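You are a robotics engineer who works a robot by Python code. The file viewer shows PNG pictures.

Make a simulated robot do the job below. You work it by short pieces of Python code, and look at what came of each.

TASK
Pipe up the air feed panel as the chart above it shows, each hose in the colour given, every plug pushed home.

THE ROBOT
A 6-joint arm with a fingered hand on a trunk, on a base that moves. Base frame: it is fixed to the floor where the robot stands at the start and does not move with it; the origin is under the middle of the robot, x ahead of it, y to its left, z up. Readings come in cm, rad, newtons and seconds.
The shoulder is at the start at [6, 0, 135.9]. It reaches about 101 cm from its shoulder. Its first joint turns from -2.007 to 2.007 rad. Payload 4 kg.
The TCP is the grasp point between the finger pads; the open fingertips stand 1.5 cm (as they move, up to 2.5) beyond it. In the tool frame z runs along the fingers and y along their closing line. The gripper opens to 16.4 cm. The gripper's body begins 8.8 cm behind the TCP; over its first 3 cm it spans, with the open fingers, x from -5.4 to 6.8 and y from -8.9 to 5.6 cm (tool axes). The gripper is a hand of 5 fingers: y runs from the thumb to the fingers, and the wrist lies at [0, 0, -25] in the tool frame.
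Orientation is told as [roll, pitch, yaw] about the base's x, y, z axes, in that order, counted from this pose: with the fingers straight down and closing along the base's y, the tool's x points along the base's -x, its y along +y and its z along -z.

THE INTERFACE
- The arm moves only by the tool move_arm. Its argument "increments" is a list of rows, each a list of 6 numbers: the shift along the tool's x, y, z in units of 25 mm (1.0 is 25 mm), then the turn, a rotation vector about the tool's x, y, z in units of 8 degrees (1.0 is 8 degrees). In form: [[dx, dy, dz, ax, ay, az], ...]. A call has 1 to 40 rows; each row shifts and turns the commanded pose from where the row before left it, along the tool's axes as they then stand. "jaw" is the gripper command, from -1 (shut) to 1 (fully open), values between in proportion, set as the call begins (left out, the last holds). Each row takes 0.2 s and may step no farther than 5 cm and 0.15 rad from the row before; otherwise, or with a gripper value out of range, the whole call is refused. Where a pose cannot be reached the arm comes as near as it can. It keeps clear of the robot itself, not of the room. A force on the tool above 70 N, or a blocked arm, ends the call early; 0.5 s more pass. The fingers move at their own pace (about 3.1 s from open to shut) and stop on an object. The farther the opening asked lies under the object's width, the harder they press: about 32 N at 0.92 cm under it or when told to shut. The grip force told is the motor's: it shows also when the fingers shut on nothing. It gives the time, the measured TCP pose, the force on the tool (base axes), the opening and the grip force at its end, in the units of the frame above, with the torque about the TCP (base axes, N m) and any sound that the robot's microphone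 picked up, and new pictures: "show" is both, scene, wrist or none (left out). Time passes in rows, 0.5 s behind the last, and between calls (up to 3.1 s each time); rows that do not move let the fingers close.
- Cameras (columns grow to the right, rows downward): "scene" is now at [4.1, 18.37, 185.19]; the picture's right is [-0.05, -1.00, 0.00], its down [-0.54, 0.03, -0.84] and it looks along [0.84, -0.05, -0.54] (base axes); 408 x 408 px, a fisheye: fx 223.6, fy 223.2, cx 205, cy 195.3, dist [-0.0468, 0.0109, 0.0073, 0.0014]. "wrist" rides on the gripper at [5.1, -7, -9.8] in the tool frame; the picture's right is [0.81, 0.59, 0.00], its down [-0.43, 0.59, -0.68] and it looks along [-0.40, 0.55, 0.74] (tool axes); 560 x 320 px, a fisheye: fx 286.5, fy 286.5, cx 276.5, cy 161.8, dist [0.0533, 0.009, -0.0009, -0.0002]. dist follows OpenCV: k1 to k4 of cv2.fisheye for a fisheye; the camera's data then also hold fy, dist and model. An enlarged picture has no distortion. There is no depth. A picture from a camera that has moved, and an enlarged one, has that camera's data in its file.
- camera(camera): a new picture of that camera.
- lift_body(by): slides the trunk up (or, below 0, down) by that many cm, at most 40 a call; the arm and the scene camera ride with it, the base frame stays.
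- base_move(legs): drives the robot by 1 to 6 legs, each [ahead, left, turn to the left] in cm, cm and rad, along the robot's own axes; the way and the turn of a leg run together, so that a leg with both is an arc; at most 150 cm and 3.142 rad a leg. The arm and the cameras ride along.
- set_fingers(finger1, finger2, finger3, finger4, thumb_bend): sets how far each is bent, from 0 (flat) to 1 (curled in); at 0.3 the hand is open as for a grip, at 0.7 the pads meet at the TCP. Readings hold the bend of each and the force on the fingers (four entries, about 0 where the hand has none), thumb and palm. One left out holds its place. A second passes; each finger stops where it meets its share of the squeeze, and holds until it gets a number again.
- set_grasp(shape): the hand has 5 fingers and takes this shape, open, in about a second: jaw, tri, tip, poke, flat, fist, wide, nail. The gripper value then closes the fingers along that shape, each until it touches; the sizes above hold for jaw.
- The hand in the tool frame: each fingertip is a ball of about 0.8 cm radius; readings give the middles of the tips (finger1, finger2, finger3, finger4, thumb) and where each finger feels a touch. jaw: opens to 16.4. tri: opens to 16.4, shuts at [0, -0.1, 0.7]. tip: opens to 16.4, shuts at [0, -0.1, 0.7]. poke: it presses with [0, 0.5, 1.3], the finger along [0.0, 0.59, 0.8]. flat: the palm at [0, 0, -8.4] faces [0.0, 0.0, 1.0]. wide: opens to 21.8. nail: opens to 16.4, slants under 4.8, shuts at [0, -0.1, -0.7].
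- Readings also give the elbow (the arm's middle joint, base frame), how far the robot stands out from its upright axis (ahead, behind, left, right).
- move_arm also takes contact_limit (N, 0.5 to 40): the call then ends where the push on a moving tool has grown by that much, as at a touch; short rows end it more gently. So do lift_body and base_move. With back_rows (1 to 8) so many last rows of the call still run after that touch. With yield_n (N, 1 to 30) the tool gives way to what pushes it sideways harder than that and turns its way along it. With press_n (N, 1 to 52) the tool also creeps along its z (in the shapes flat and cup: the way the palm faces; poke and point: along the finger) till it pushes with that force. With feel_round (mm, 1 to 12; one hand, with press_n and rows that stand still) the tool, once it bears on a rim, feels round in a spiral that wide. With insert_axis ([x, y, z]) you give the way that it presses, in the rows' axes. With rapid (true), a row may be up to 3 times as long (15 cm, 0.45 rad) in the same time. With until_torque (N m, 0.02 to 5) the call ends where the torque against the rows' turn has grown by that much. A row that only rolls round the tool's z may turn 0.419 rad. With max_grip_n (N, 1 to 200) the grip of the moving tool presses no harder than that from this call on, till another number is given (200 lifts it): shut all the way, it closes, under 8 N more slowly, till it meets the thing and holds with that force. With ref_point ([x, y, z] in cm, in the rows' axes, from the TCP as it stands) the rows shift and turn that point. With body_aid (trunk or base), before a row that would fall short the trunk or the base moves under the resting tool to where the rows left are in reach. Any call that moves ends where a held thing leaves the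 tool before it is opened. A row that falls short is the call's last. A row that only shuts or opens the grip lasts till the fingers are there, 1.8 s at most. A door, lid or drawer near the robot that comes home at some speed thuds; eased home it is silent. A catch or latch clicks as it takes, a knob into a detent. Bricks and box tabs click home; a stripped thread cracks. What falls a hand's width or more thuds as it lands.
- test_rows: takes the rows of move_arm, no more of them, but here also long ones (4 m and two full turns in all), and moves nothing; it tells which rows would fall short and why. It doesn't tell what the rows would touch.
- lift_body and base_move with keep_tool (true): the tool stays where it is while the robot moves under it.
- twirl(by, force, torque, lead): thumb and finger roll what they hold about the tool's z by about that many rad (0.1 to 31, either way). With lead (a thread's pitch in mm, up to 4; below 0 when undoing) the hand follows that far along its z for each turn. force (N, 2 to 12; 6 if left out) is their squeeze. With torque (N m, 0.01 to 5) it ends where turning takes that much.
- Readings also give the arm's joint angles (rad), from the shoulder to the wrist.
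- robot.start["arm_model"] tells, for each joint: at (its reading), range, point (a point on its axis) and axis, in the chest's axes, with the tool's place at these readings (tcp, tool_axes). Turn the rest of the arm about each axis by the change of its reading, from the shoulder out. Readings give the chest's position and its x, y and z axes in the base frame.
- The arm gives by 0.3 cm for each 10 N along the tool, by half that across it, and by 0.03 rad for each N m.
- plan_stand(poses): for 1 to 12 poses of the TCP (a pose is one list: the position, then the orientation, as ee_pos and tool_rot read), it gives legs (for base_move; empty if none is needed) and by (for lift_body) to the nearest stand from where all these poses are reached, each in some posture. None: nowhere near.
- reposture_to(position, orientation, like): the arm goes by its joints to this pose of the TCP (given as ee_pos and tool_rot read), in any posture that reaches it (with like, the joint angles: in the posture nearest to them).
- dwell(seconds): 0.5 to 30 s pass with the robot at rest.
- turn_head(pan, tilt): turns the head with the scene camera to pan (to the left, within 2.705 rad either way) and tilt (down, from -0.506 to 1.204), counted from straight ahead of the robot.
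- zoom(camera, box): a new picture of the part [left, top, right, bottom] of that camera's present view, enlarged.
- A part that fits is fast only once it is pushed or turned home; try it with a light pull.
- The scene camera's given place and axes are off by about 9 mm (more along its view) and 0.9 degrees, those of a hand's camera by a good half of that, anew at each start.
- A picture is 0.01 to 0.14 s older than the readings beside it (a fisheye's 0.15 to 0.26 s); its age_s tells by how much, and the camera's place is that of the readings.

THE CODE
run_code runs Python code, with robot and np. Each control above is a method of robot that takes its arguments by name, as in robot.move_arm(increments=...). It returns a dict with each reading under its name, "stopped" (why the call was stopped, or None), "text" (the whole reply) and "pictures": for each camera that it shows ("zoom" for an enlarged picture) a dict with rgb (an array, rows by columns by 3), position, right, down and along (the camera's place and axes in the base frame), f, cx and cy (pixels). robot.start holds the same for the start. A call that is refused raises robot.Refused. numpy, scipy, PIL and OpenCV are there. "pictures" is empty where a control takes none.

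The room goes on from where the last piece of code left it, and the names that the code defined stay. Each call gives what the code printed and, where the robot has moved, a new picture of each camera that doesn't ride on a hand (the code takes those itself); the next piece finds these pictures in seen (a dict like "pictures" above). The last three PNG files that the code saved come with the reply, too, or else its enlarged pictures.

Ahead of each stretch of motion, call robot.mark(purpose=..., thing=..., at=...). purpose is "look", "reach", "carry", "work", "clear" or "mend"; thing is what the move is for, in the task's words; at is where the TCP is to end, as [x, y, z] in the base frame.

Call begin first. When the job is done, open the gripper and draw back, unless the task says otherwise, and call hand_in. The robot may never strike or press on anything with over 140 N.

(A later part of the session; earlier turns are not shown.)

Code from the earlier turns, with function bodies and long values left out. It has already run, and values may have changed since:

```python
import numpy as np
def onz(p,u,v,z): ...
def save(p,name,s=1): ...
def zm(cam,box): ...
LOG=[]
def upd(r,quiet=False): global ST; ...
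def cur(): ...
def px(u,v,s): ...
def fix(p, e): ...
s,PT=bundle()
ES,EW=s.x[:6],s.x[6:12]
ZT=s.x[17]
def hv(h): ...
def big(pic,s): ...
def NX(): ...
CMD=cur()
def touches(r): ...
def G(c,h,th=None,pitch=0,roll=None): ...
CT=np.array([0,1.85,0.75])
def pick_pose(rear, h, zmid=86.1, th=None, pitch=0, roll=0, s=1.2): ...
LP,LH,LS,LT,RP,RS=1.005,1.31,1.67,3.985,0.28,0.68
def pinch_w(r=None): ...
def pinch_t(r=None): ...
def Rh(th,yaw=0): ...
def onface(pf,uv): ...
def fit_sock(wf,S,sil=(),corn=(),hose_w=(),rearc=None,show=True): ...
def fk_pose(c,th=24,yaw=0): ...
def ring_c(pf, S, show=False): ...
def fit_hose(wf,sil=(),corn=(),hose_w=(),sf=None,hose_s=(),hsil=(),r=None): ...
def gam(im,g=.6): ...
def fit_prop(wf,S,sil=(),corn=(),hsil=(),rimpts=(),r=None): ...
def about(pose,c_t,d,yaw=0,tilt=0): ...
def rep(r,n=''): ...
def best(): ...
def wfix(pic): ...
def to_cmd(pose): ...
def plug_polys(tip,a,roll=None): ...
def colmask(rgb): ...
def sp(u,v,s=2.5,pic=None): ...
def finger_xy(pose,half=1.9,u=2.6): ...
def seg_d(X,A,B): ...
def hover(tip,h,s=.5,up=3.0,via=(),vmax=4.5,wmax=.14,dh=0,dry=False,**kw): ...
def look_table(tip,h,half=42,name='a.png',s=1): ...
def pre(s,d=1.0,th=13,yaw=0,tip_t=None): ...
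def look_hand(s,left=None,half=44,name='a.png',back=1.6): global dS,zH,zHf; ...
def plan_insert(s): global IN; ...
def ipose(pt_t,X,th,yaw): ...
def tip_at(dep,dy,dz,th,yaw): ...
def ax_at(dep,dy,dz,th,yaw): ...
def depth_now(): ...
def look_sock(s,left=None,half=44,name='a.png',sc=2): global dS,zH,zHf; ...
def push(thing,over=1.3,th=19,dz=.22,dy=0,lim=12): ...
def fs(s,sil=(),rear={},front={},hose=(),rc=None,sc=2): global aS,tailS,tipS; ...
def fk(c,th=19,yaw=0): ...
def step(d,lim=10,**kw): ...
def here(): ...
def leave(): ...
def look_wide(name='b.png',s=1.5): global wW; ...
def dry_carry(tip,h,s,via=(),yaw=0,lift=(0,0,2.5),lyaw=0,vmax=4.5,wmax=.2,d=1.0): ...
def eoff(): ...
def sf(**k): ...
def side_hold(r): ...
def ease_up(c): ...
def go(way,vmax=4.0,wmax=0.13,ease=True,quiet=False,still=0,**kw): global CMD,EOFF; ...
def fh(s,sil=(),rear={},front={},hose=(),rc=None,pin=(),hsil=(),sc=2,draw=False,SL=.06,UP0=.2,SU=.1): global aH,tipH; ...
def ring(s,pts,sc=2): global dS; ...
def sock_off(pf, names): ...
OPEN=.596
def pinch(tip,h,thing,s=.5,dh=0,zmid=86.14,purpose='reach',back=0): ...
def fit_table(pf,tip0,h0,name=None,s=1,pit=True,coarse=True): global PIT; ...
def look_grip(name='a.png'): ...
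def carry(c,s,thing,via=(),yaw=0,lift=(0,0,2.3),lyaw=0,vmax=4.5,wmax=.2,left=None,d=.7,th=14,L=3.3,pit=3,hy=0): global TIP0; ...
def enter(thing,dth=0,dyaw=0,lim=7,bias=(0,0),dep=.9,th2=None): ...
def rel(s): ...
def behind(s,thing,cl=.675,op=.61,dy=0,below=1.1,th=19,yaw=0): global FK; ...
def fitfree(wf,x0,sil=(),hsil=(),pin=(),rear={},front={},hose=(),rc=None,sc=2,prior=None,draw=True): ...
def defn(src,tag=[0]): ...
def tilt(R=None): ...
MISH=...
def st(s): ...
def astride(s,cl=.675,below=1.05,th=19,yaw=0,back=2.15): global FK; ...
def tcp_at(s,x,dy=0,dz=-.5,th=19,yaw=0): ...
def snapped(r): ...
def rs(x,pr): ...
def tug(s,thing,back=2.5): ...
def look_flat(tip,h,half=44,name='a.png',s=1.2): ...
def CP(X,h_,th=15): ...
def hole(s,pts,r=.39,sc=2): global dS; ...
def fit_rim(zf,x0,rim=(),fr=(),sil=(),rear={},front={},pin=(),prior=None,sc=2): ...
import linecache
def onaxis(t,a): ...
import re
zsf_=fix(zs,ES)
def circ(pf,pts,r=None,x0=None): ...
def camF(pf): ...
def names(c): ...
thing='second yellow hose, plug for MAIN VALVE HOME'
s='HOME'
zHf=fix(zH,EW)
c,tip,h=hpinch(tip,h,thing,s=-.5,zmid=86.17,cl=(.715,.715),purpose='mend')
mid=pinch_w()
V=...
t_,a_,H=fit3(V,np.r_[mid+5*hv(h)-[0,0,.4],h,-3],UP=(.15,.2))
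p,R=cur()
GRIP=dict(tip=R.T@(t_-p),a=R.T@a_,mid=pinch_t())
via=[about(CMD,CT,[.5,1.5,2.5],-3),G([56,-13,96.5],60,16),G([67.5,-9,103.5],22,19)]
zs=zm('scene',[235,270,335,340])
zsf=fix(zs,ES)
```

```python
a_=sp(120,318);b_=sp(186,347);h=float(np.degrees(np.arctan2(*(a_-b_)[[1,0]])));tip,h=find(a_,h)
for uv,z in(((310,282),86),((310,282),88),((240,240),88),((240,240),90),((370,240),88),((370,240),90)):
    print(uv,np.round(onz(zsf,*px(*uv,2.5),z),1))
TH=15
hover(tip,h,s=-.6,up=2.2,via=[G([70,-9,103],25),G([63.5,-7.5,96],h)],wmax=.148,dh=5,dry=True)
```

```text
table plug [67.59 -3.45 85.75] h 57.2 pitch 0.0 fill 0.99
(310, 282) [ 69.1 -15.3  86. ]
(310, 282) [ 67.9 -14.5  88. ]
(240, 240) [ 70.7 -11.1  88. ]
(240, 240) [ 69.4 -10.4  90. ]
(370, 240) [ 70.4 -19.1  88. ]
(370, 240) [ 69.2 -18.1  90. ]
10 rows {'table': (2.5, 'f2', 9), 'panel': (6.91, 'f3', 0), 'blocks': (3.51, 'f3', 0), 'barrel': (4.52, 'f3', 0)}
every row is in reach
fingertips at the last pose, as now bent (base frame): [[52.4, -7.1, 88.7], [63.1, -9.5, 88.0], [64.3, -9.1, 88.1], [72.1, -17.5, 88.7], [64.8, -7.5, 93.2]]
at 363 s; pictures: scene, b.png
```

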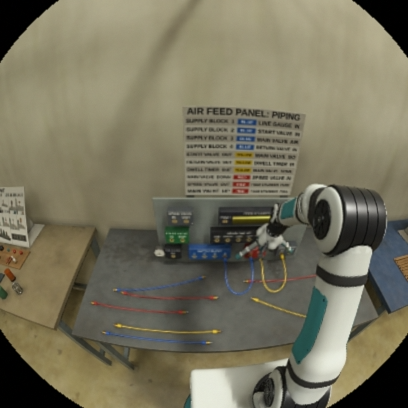

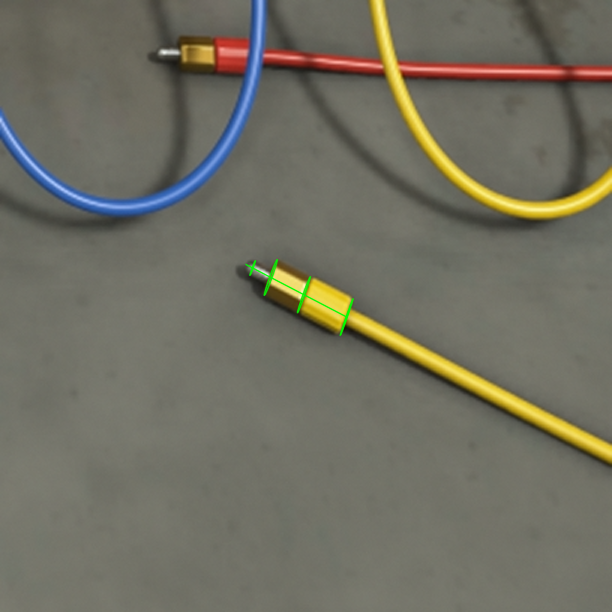

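```python
robot.mark(purpose='mend',thing=thing,at=[float(x) for x in pick_pose(tip-LT*hv(h),h,s=-.6)[0]])
sf(finger2=OPEN,finger3=OPEN)
r=hover(tip,h,s=-.6,up=2.2,via=[G([70,-9,103],25),G([63.8,-7.5,96],h)],wmax=.148,dh=5,still=1)
tip,h=look_table(tip,h);tip,h=look_flat(np.r_[tip[:2],ZT],h,name='b.png')
c,tip,h=hpinch(tip,h,thing,s=-.6,zmid=86.2,cl=(.705,.705),purpose='mend')
```

```text
t 364.0 fingers | stop:  | pos [80.09, -7.96, 105.03] err [ 0.37 -0.01  0.14] F [-1.1, -0.3, 0.1] ff [0.1, 0.1, 0.0, 0.1, 0.1] j6 0.494 []
10 rows {'table': (2.44, 'f2', 9), 'panel': (6.91, 'f3', 0), 'blocks': (3.51, 'f3', 0), 'barrel': (4.53, 'f3', 0)}
t 366.5 11 | stop:  | pos [64.0, -8.97, 88.1] err [ 0.1   0.05 -0.35] F [0.0, -0.4, 0.5] ff [0.0, 0.0, 0.1, 0.0, 0.1] j6 0.429 []
   table plug [67.62 -3.39 85.72] h 56.8 pitch -1.8 fill 0.99
   table plug [67.66 -3.33 85.75] h 57.3 pitch 0.0 fill 0.98
t 367.5 3 | stop:  | pos [64.2, -8.93, 86.46] err [ 0.18 -0.01 -0.03] F [1.0, 0.1, 0.1] ff [0.0, 0.0, 0.0, 0.0, 0.0] j6 0.405 []
   table plug [67.6  -3.41 85.75] h 57.3 pitch 0.0 fill 0.96
   off along -0.08 lat -0.05 dz -0.02
t 368.8 fingers | stop:  | pos [64.26, -9.03, 86.47] err [ 0.24 -0.11 -0.02] F [0.4, 0.4, 3.6] ff [0.0, 0.1, 1.9, 0.1, 0.1] j6 0.407 []
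   tips [[0.88, 0.69, 0.81], [-0.81, 0.64, 0.77]] pinch z 85.88
at 369 s; pictures: scene, b.png, c.png, a.png
```

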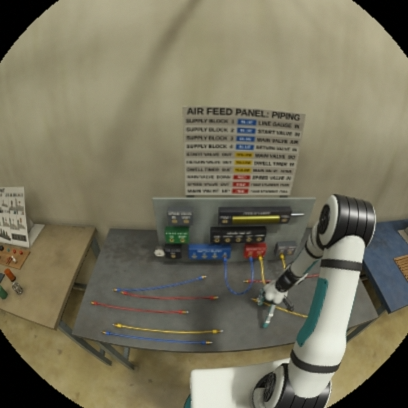

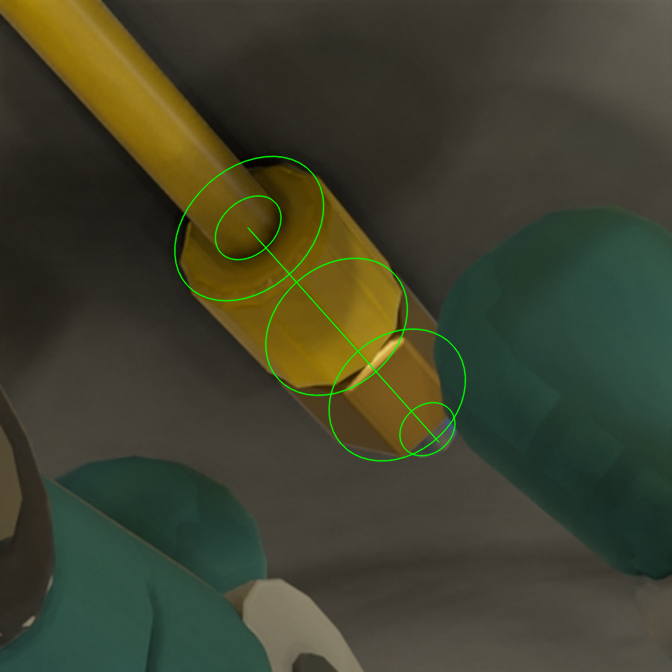

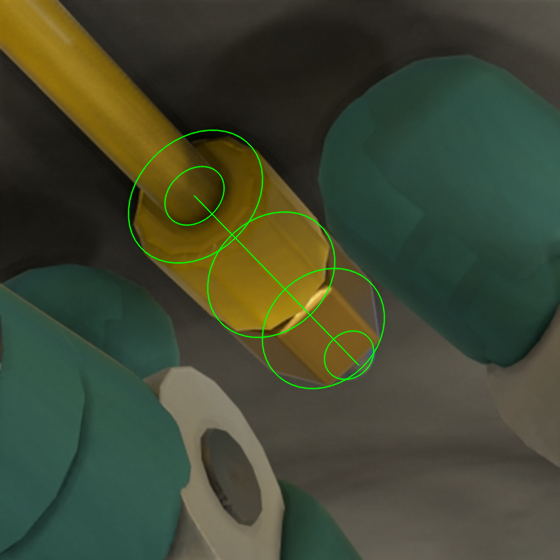

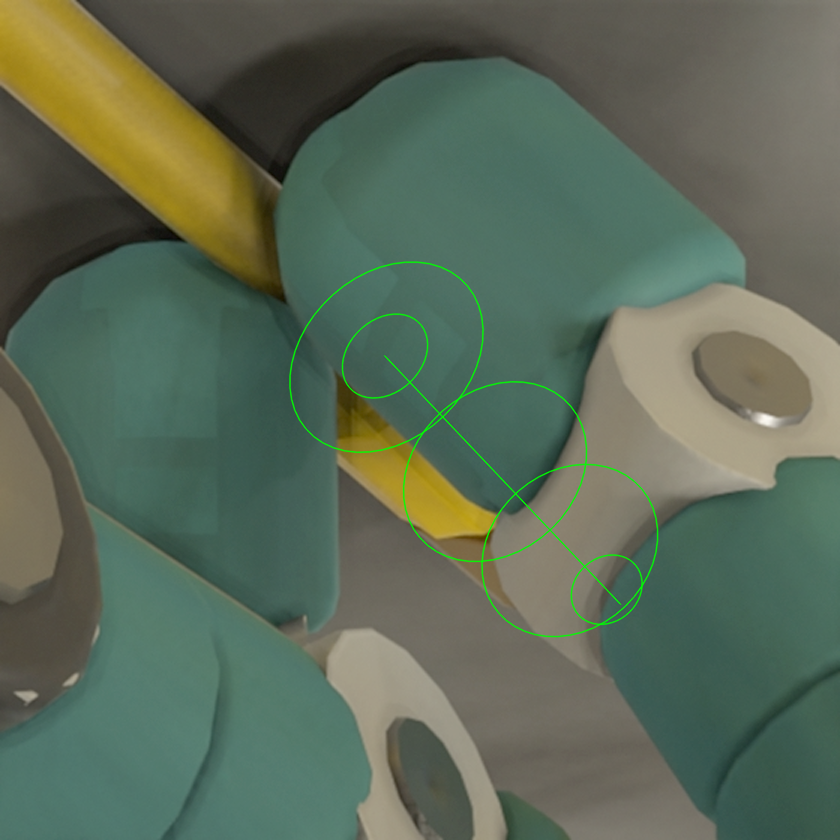

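```python
robot.mark(purpose='carry',thing=thing,at=[float(x) for x in PT[s]-6*NX()])
r=run([about(CMD,CT,d,yw) for d,yw in(([0,0,.35],0),([-.1,.1,.9],0),([-.7,.4,1.8],1),([-1.7,.9,2.7],2.5),([-2.8,1.3,3.3],4))],1);print('   tips',r['fingertips'][1:3],'pinch z %.2f'%pinch_w()[2])
defn('''
def glook(gamma=.7):
    global zH,zHf,zsf_
    y=cur()[1]@frame_t(AL,13)[:,0];y[2]=0
    zH=zoom_at('wrist',pinch_w()+2.3*y,46);zHf=fix(zH,EW);save(gam(big(zH,2),gamma),'a.png')
    zs=zoom_at('scene',pinch_w()+1.5*y,17);zsf_=fix(zs,ES);save(gam(big(zs,2),.8),'b.png')
''')
glook()
```

```text
t 370.2 6 | stop:  | pos [61.43, -7.61, 89.95] err [0.08 0.07 0.16] F [-0.4, -0.1, -0.2] ff [0.0, 0.1, 0.1, 0.0, 0.0] j6 0.431 []
   tips [[0.79, 0.72, 0.81], [-0.97, 0.86, 0.82]] pinch z 89.37
at 370 s; pictures: scene, a.png, b.png
```

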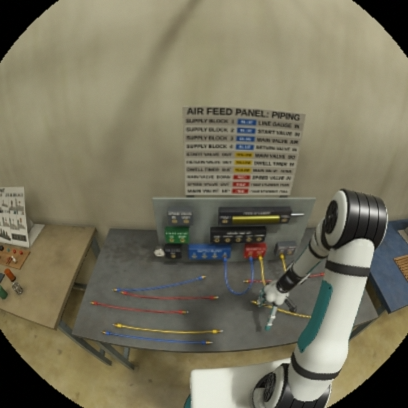

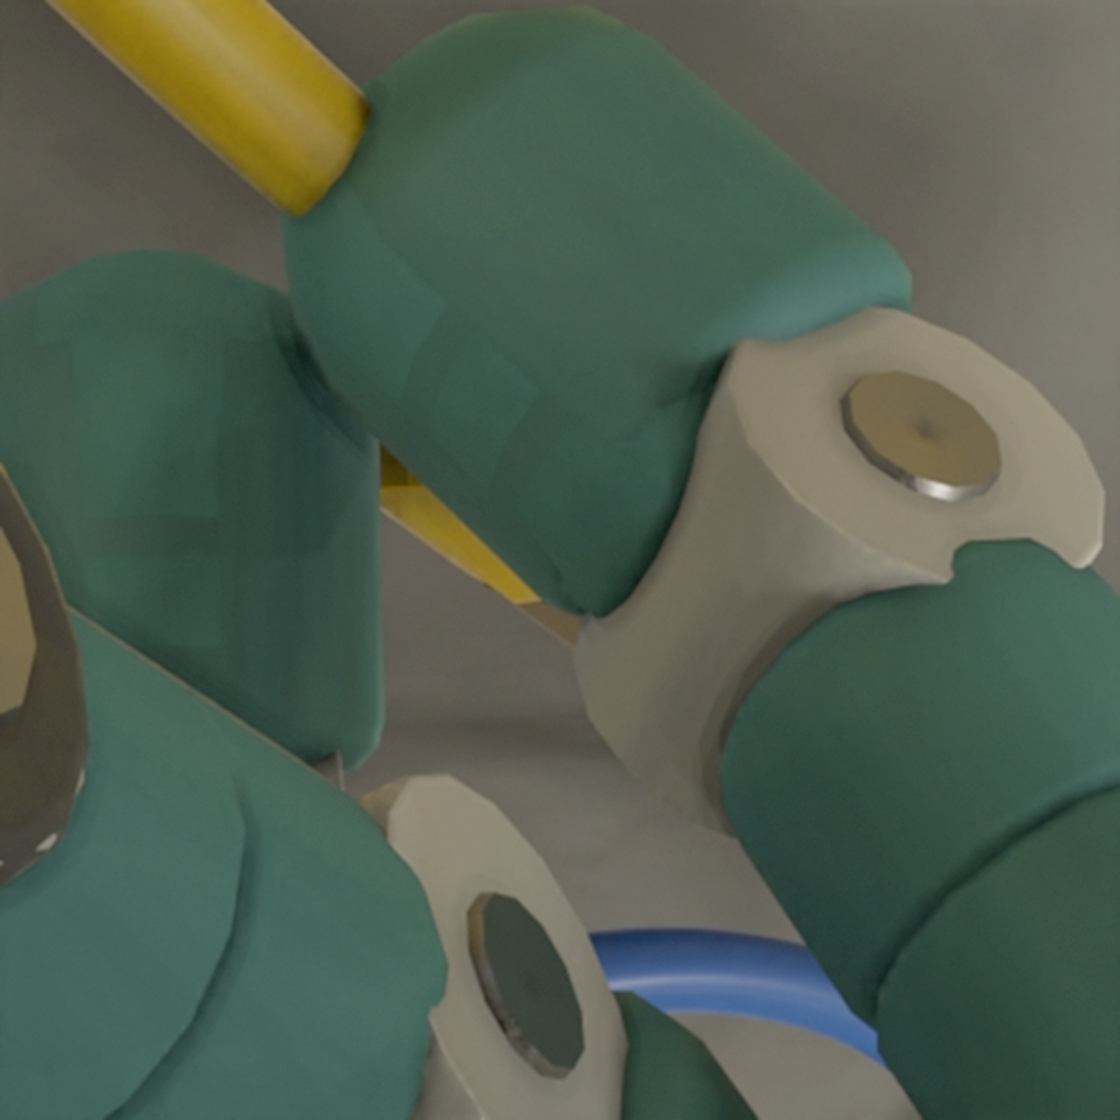

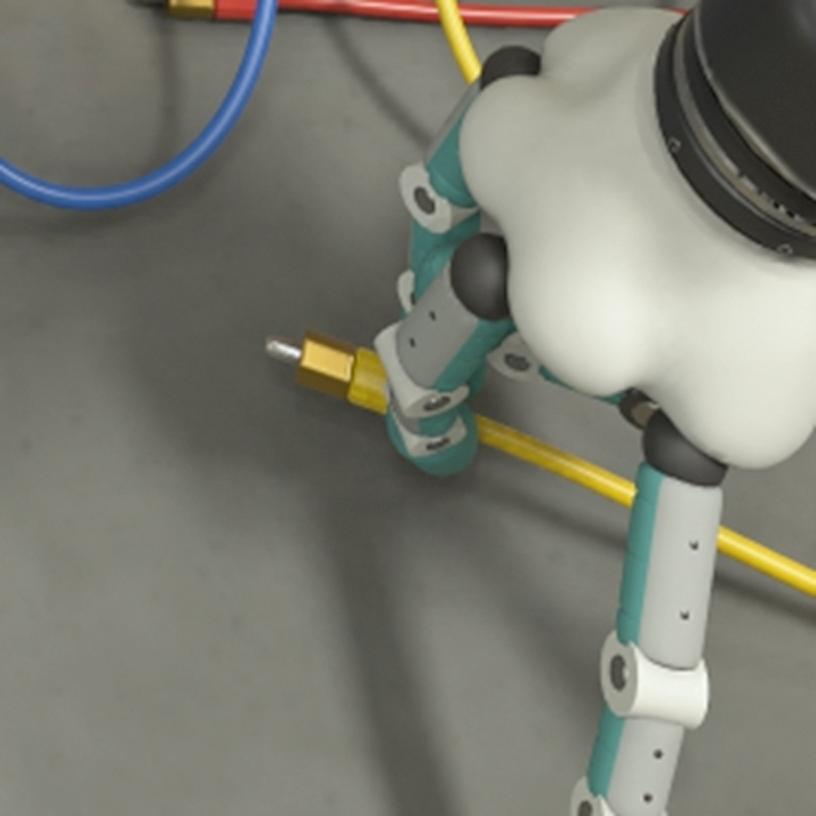

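```python
mid=pinch_w()
V=[dict(pic=zHf,sil=[(385,515),(430,547),(475,577)],rim=[(383,487),(420,486)],fr=[(515,602),(545,600)],hsil=[(520,607),(570,642)],hose=[(160,0),(230,65),(320,150)]),
   dict(pic=zsf_,sg=.05,shift=True,pin=[(265,344),(285,340),(278,360)],sil=[(360,348),(350,402),(375,412)],hsil=[(308,330),(345,343),(296,382),(335,397)],hose=[(490,433),(550,458),(620,490),(730,545),(800,578)])]
t_,a_,H=fit3(V,np.r_[mid+5*hv(h)-[0,0,.4],h,-3],UP=(.5,.4),LAT=(0,.1))
p,R=cur();print(np.round(((H-p)@R)[2:16:2],2))
```

```text
tip [63.79 -2.5  88.64] head 63.3 (in hand -4.5) pitch -6.7 L 4.69 lat -0.34 up 0.20 rms 1.71 sd [0.12 0.09 0.14 1.55 1.77] k [ 0.044 -0.165  0.016  0.001 -0.168  0.015  0.001] shift [0.04 0.31]
[[ 0.23  0.93  1.08]
 [ 0.28  0.47  0.9 ]
 [ 0.36  0.02  0.69]
 [ 0.47 -0.4   0.45]
 [ 0.62 -0.79  0.18]
 [ 0.79 -1.15 -0.12]
 [ 0.98 -1.49 -0.44]]
at 370 s; pictures: b.png, c.png
```

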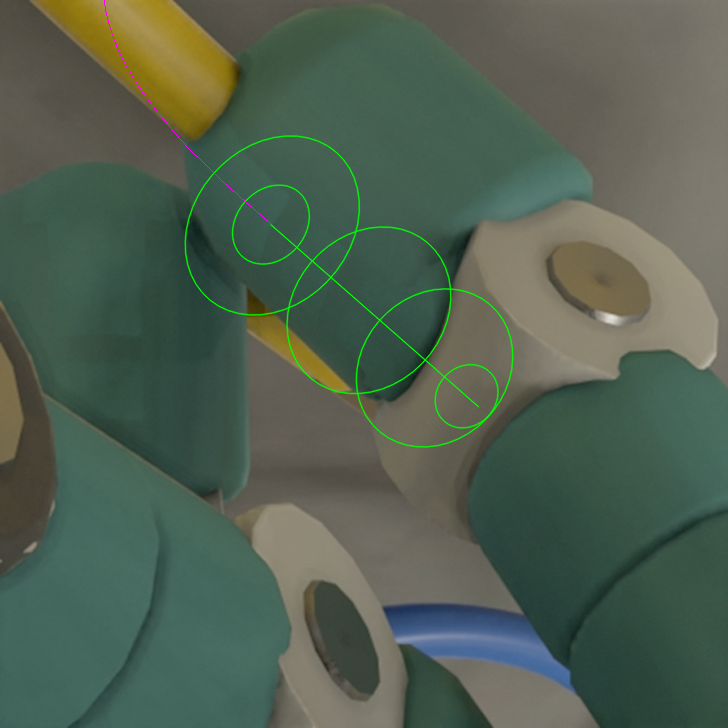

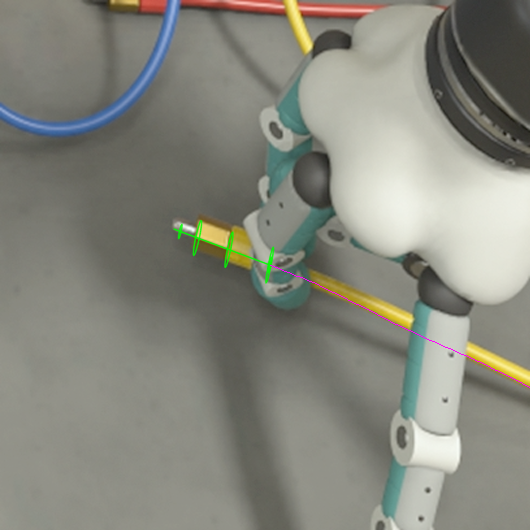

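```python
for dz,pt in((-.9,5),(-.3,8),(-1.2,-3)):
    t_,a_,H=fit3(V,np.r_[mid+5.2*hv(h+3)+[0,0,dz],h+3,pt],UP=(.7,.3),LAT=(0,.3),draw=dz==-1.2)
    print(np.round(((H-p)@R)[2:16:3],2).tolist())
```

```text
tip [63.79 -2.53 88.64] head 63.0 (in hand -4.8) pitch -7.0 L 4.67 lat -0.36 up 0.18 rms 1.61 sd [0.13 0.1  0.14 1.62 1.84] k [ 0.044 -0.155  0.014  0.001 -0.159  0.014  0.001] shift [0.07 0.32]
[[0.26, 0.92, 1.05], [0.34, 0.24, 0.77], [0.5, -0.4, 0.41], [0.73, -0.98, -0.0], [1.0, -1.5, -0.47]]
tip [63.76 -2.51 88.67] head 63.4 (in hand -4.4) pitch -6.5 L 4.66 lat -0.36 up 0.18 rms 1.61 sd [0.14 0.1  0.16 1.74 2.06] k [ 0.044 -0.159  0.015  0.001 -0.162  0.014  0.001] shift [0.06 0.34]
[[0.26, 0.92, 1.05], [0.34, 0.23, 0.77], [0.5, -0.41, 0.42], [0.73, -1.0, 0.0], [1.0, -1.51, -0.46]]
tip [63.79 -2.53 88.64] head 63.0 (in hand -4.8) pitch -7.0 L 4.67 lat -0.36 up 0.18 rms 1.61 sd [0.13 0.1  0.14 1.62 1.84] k [ 0.044 -0.155  0.014  0.001 -0.159  0.014  0.001] shift [0.07 0.32]
[[0.26, 0.92, 1.05], [0.34, 0.24, 0.77], [0.5, -0.4, 0.41], [0.73, -0.98, -0.0], [1.0, -1.5, -0.47]]
at 370 s; pictures: b.png, c.png
```

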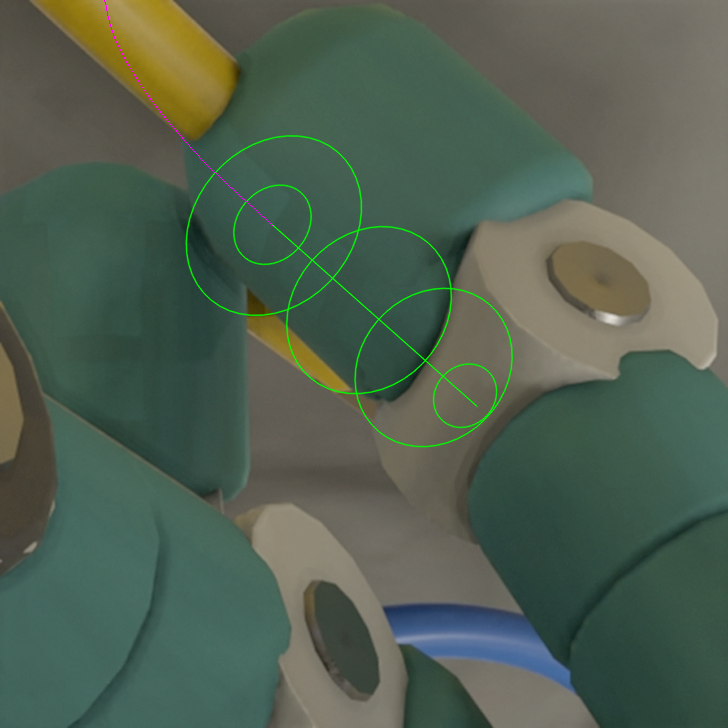

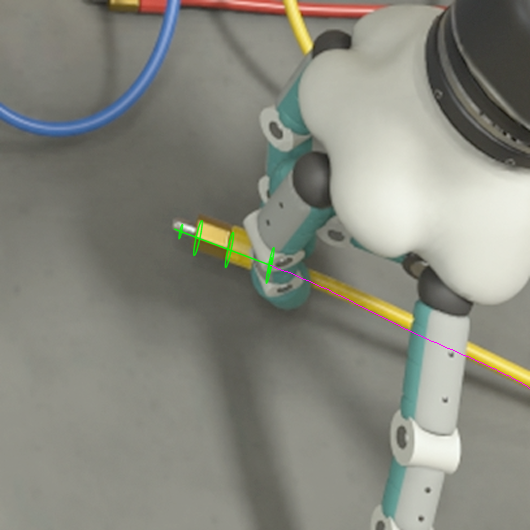

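```python
r=upd(robot.dwell(seconds=.5),True);rep(r);print(r['fingertips'][1:3]);glook()
```

```text
t 370.8  | stop:  | pos [61.47, -7.63, 89.94] err [0.12 0.05 0.15] F [-0.5, 0.6, -1.2] ff [0.0, 0.0, 0.0, 0.1, 0.0] j6 0.433 []
[[0.79, 0.72, 0.81], [-0.97, 0.86, 0.82]]
at 371 s; pictures: scene, a.png, b.png
```

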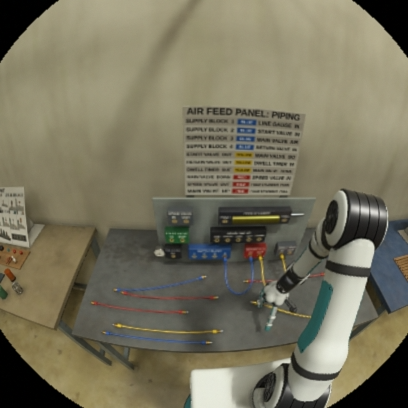

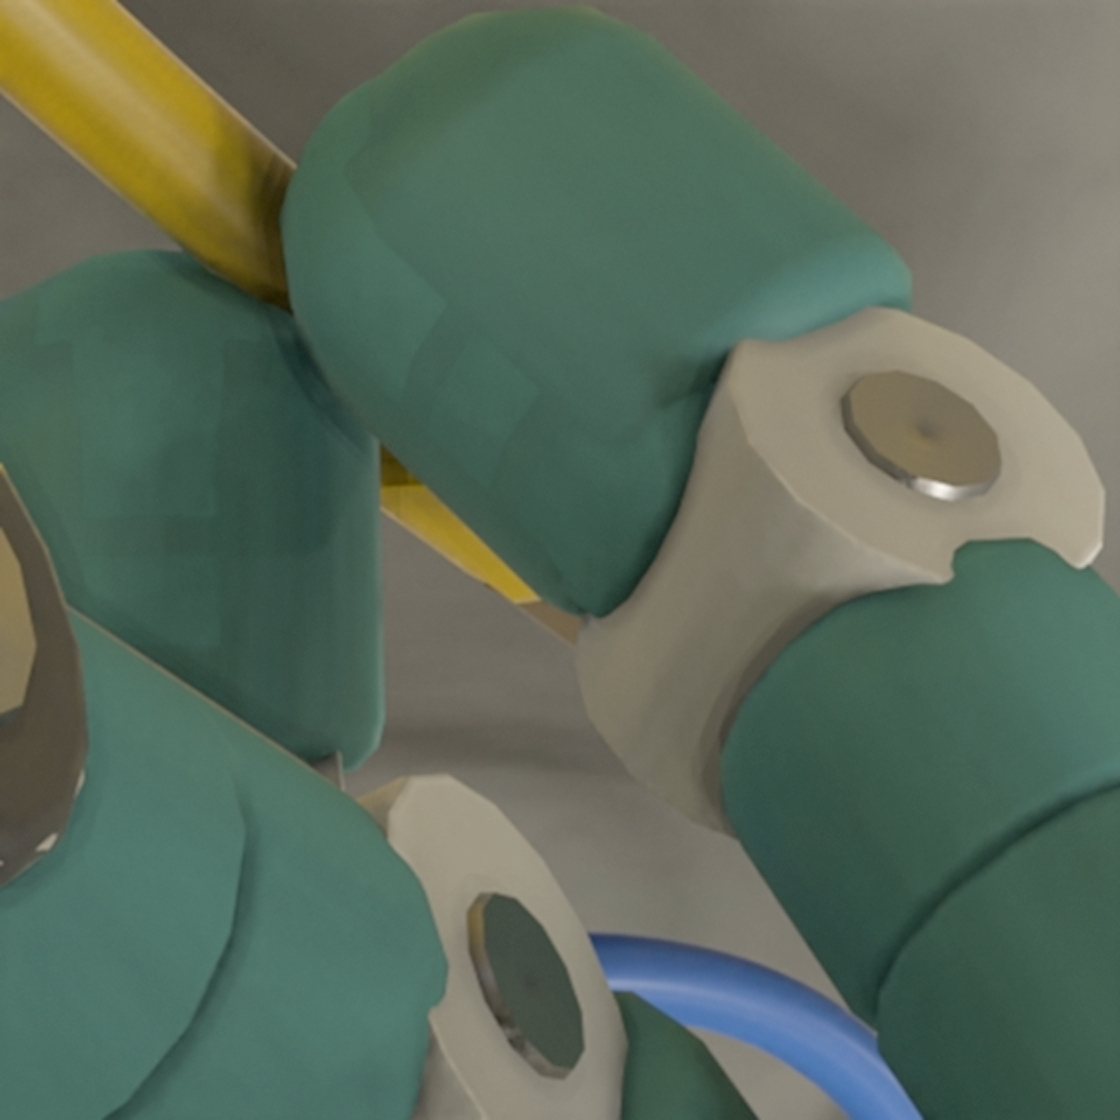

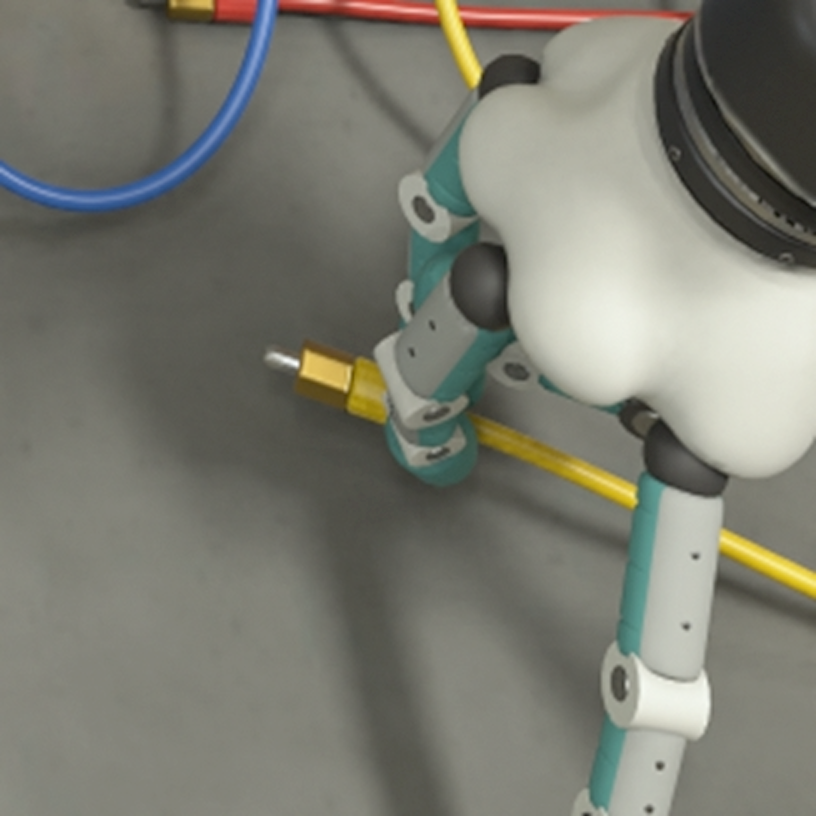

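```python
r=sf(finger1=.705,finger4=.705);print(r['bend'],r['fingertips'][:4])
r=upd(robot.dwell(seconds=1.2),True);rep(r);print(r['bend'],r['fingertips'][:4],touches(r));glook();look_wide('c.png',1.5)
```

```text
t 372.0 fingers | stop:  | pos [61.48, -7.63, 89.93] err [0.13 0.05 0.14] F [0.1, 0.0, -0.2] ff [0.0, 0.0, 0.0, 0.0, 0.0] j6 0.433 []
[0.4, 0.68, 0.68, 0.4, 1.0] [[6.38, -2.08, 1.22], [0.79, 0.72, 0.81], [-0.97, 0.86, 0.82], [-6.49, -2.07, 1.09]]
t 373.2  | stop:  | pos [61.48, -7.63, 89.93] err [0.13 0.05 0.14] F [0.1, 0.4, -1.1] ff [0.0, 0.1, 0.0, 0.0, 0.0] j6 0.433 []
[0.64, 0.68, 0.68, 0.64, 1.0] [[1.63, -0.46, 0.92], [0.79, 0.72, 0.81], [-0.97, 0.86, 0.82], [-1.65, -0.6, 0.96]] None
at 373 s; pictures: scene, a.png, b.png, c.png
```

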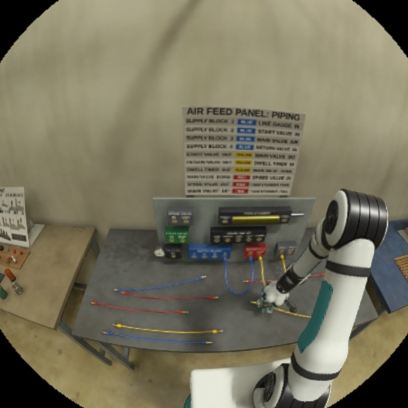

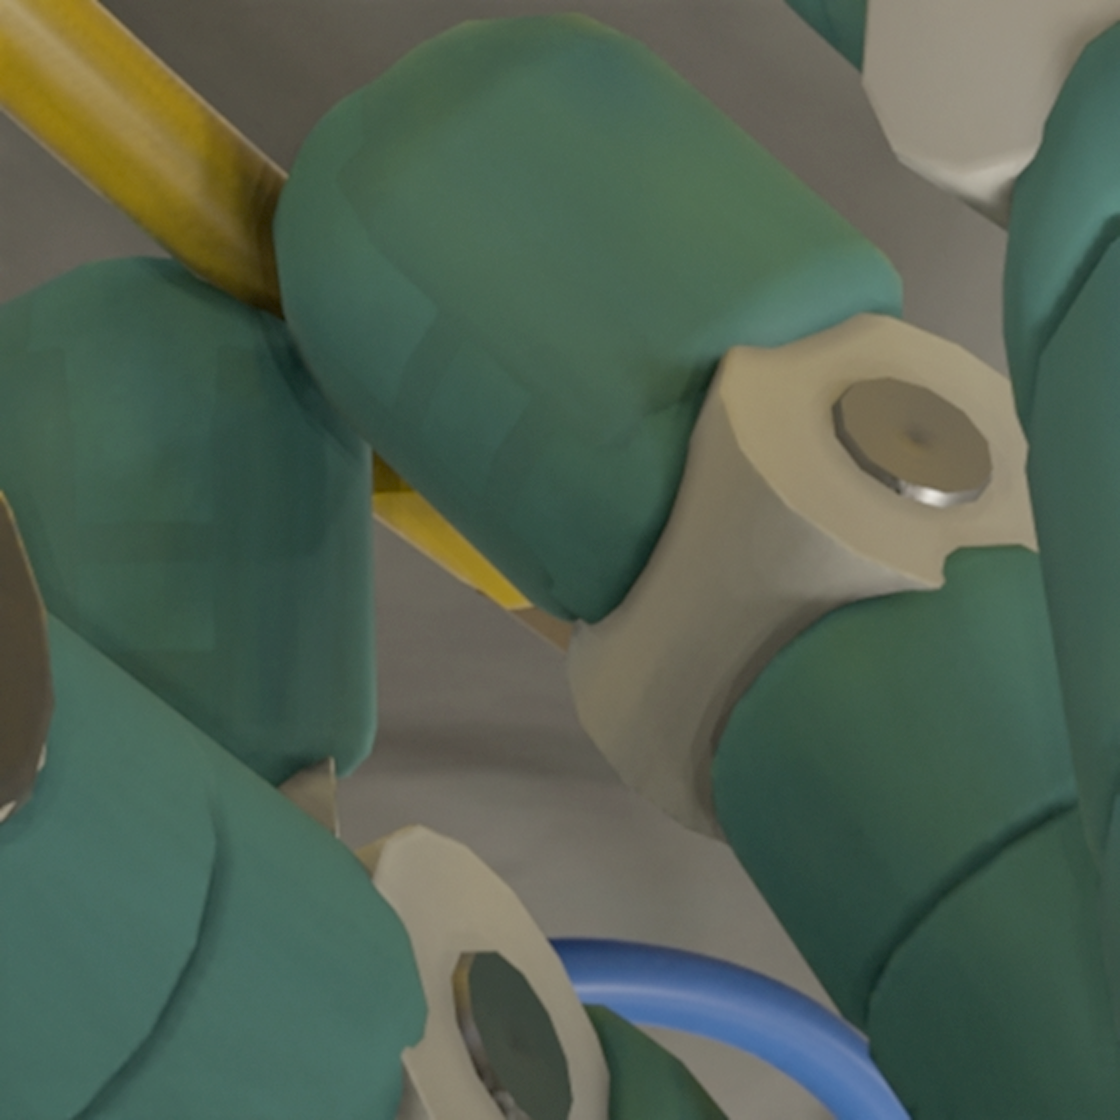

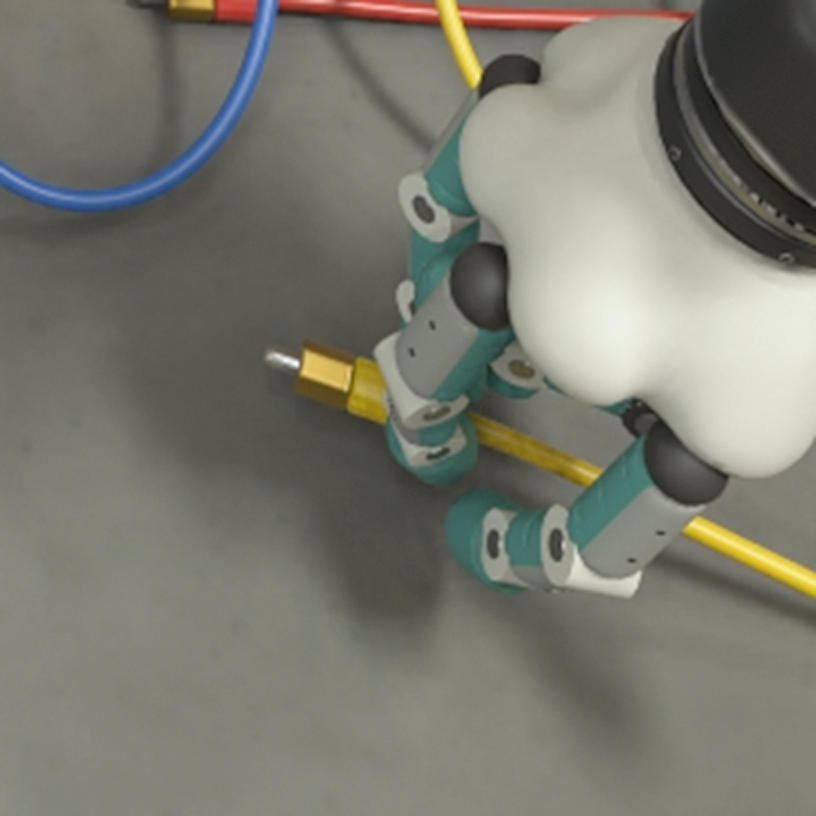

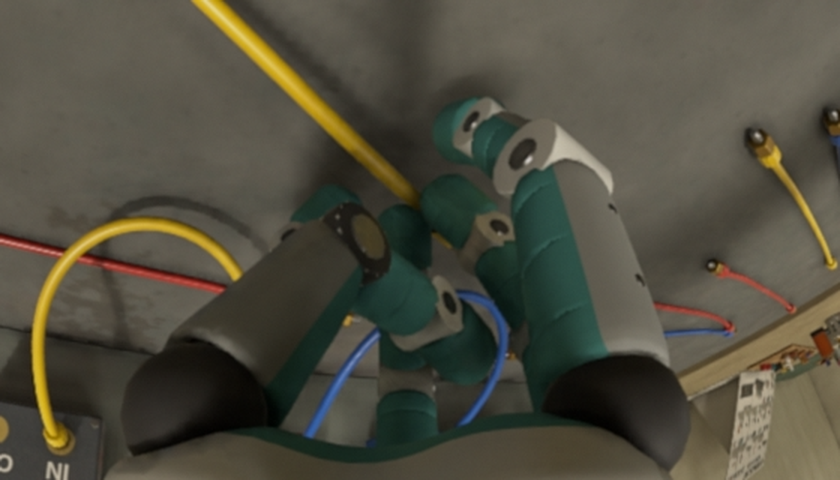

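```python
r=upd(robot.dwell(seconds=.7),True);rep(r);print(r['bend'],r['fingertips'],touches(r));glook();look_wide('c.png',1.5)
```

```text
t 373.9  | stop:  | pos [61.48, -7.63, 89.93] err [0.13 0.05 0.14] F [0.4, -1.1, -0.7] ff [0.1, 0.1, 0.0, 0.1, 0.0] j6 0.433 []
[0.68, 0.67, 0.67, 0.68, 1.0] [[1.01, -0.47, 0.85], [0.81, 0.94, 0.81], [-0.92, 0.88, 0.93], [-1.12, -0.47, 0.79], [0.05, 2.9, -4.05]] None
at 374 s; pictures: scene, a.png, b.png, c.png
```

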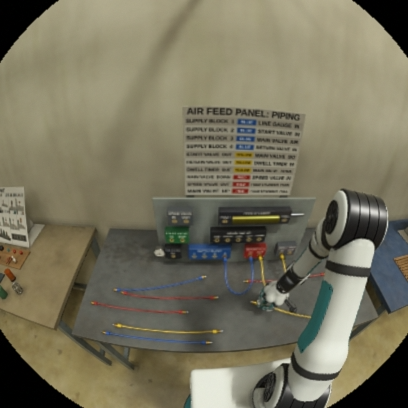

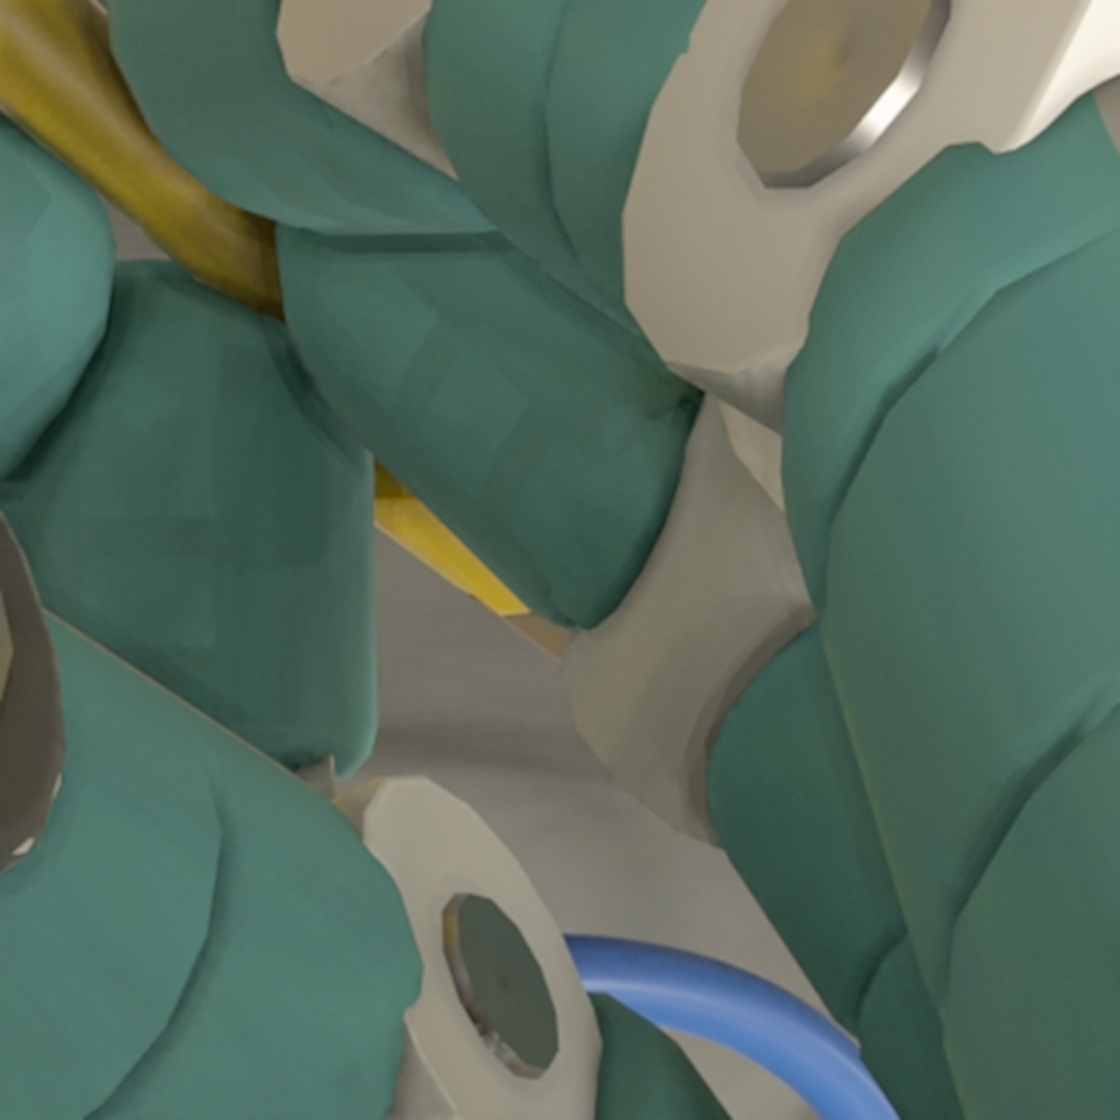

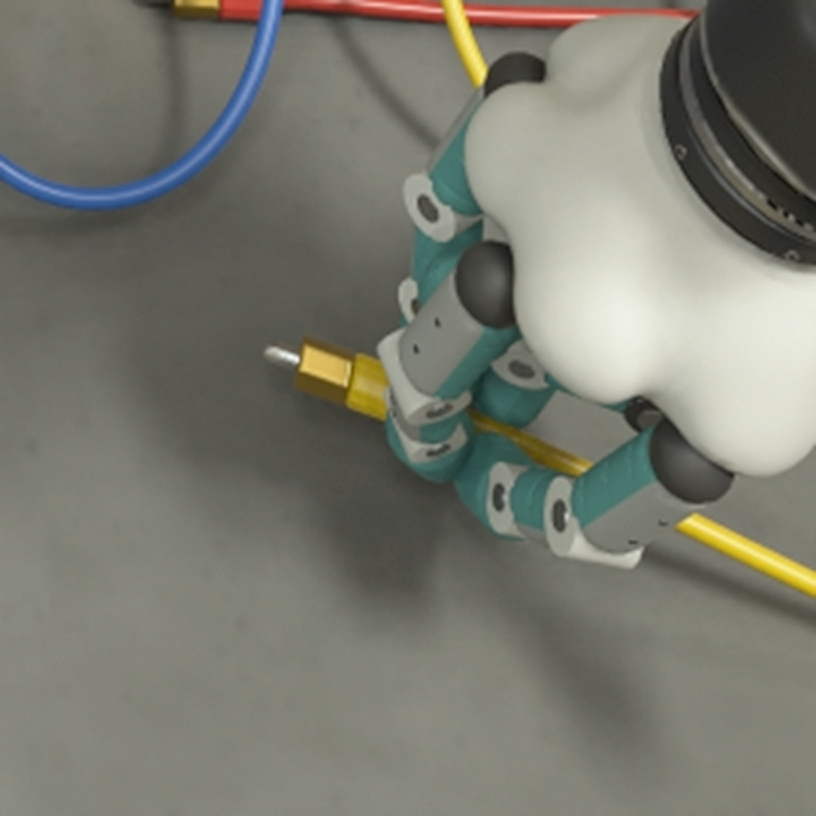

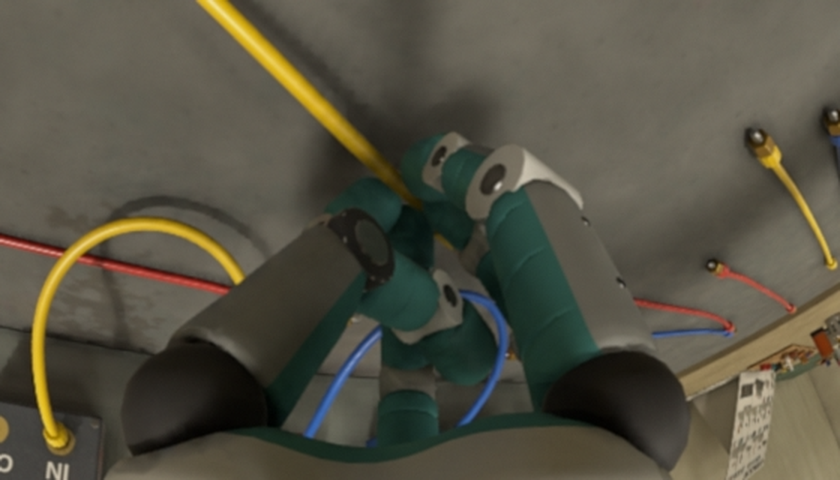

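```python
r=sf(finger1=.722,finger4=.722);print(r['bend'],r['fingertips'][:4],touches(r));glook();look_wide('c.png',1.5)
```

```text
t 374.7 fingers | stop:  | pos [61.48, -7.63, 89.93] err [0.13 0.05 0.14] F [0.9, -0.2, 0.7] ff [0.1, 0.0, 0.1, 0.0, 0.0] j6 0.433 []
[0.69, 0.67, 0.67, 0.68, 1.0] [[0.93, -0.37, 0.73], [0.81, 0.94, 0.81], [-0.91, 0.88, 0.82], [-1.03, -0.42, 0.73]] None
at 375 s; pictures: scene, a.png, b.png, c.png
```

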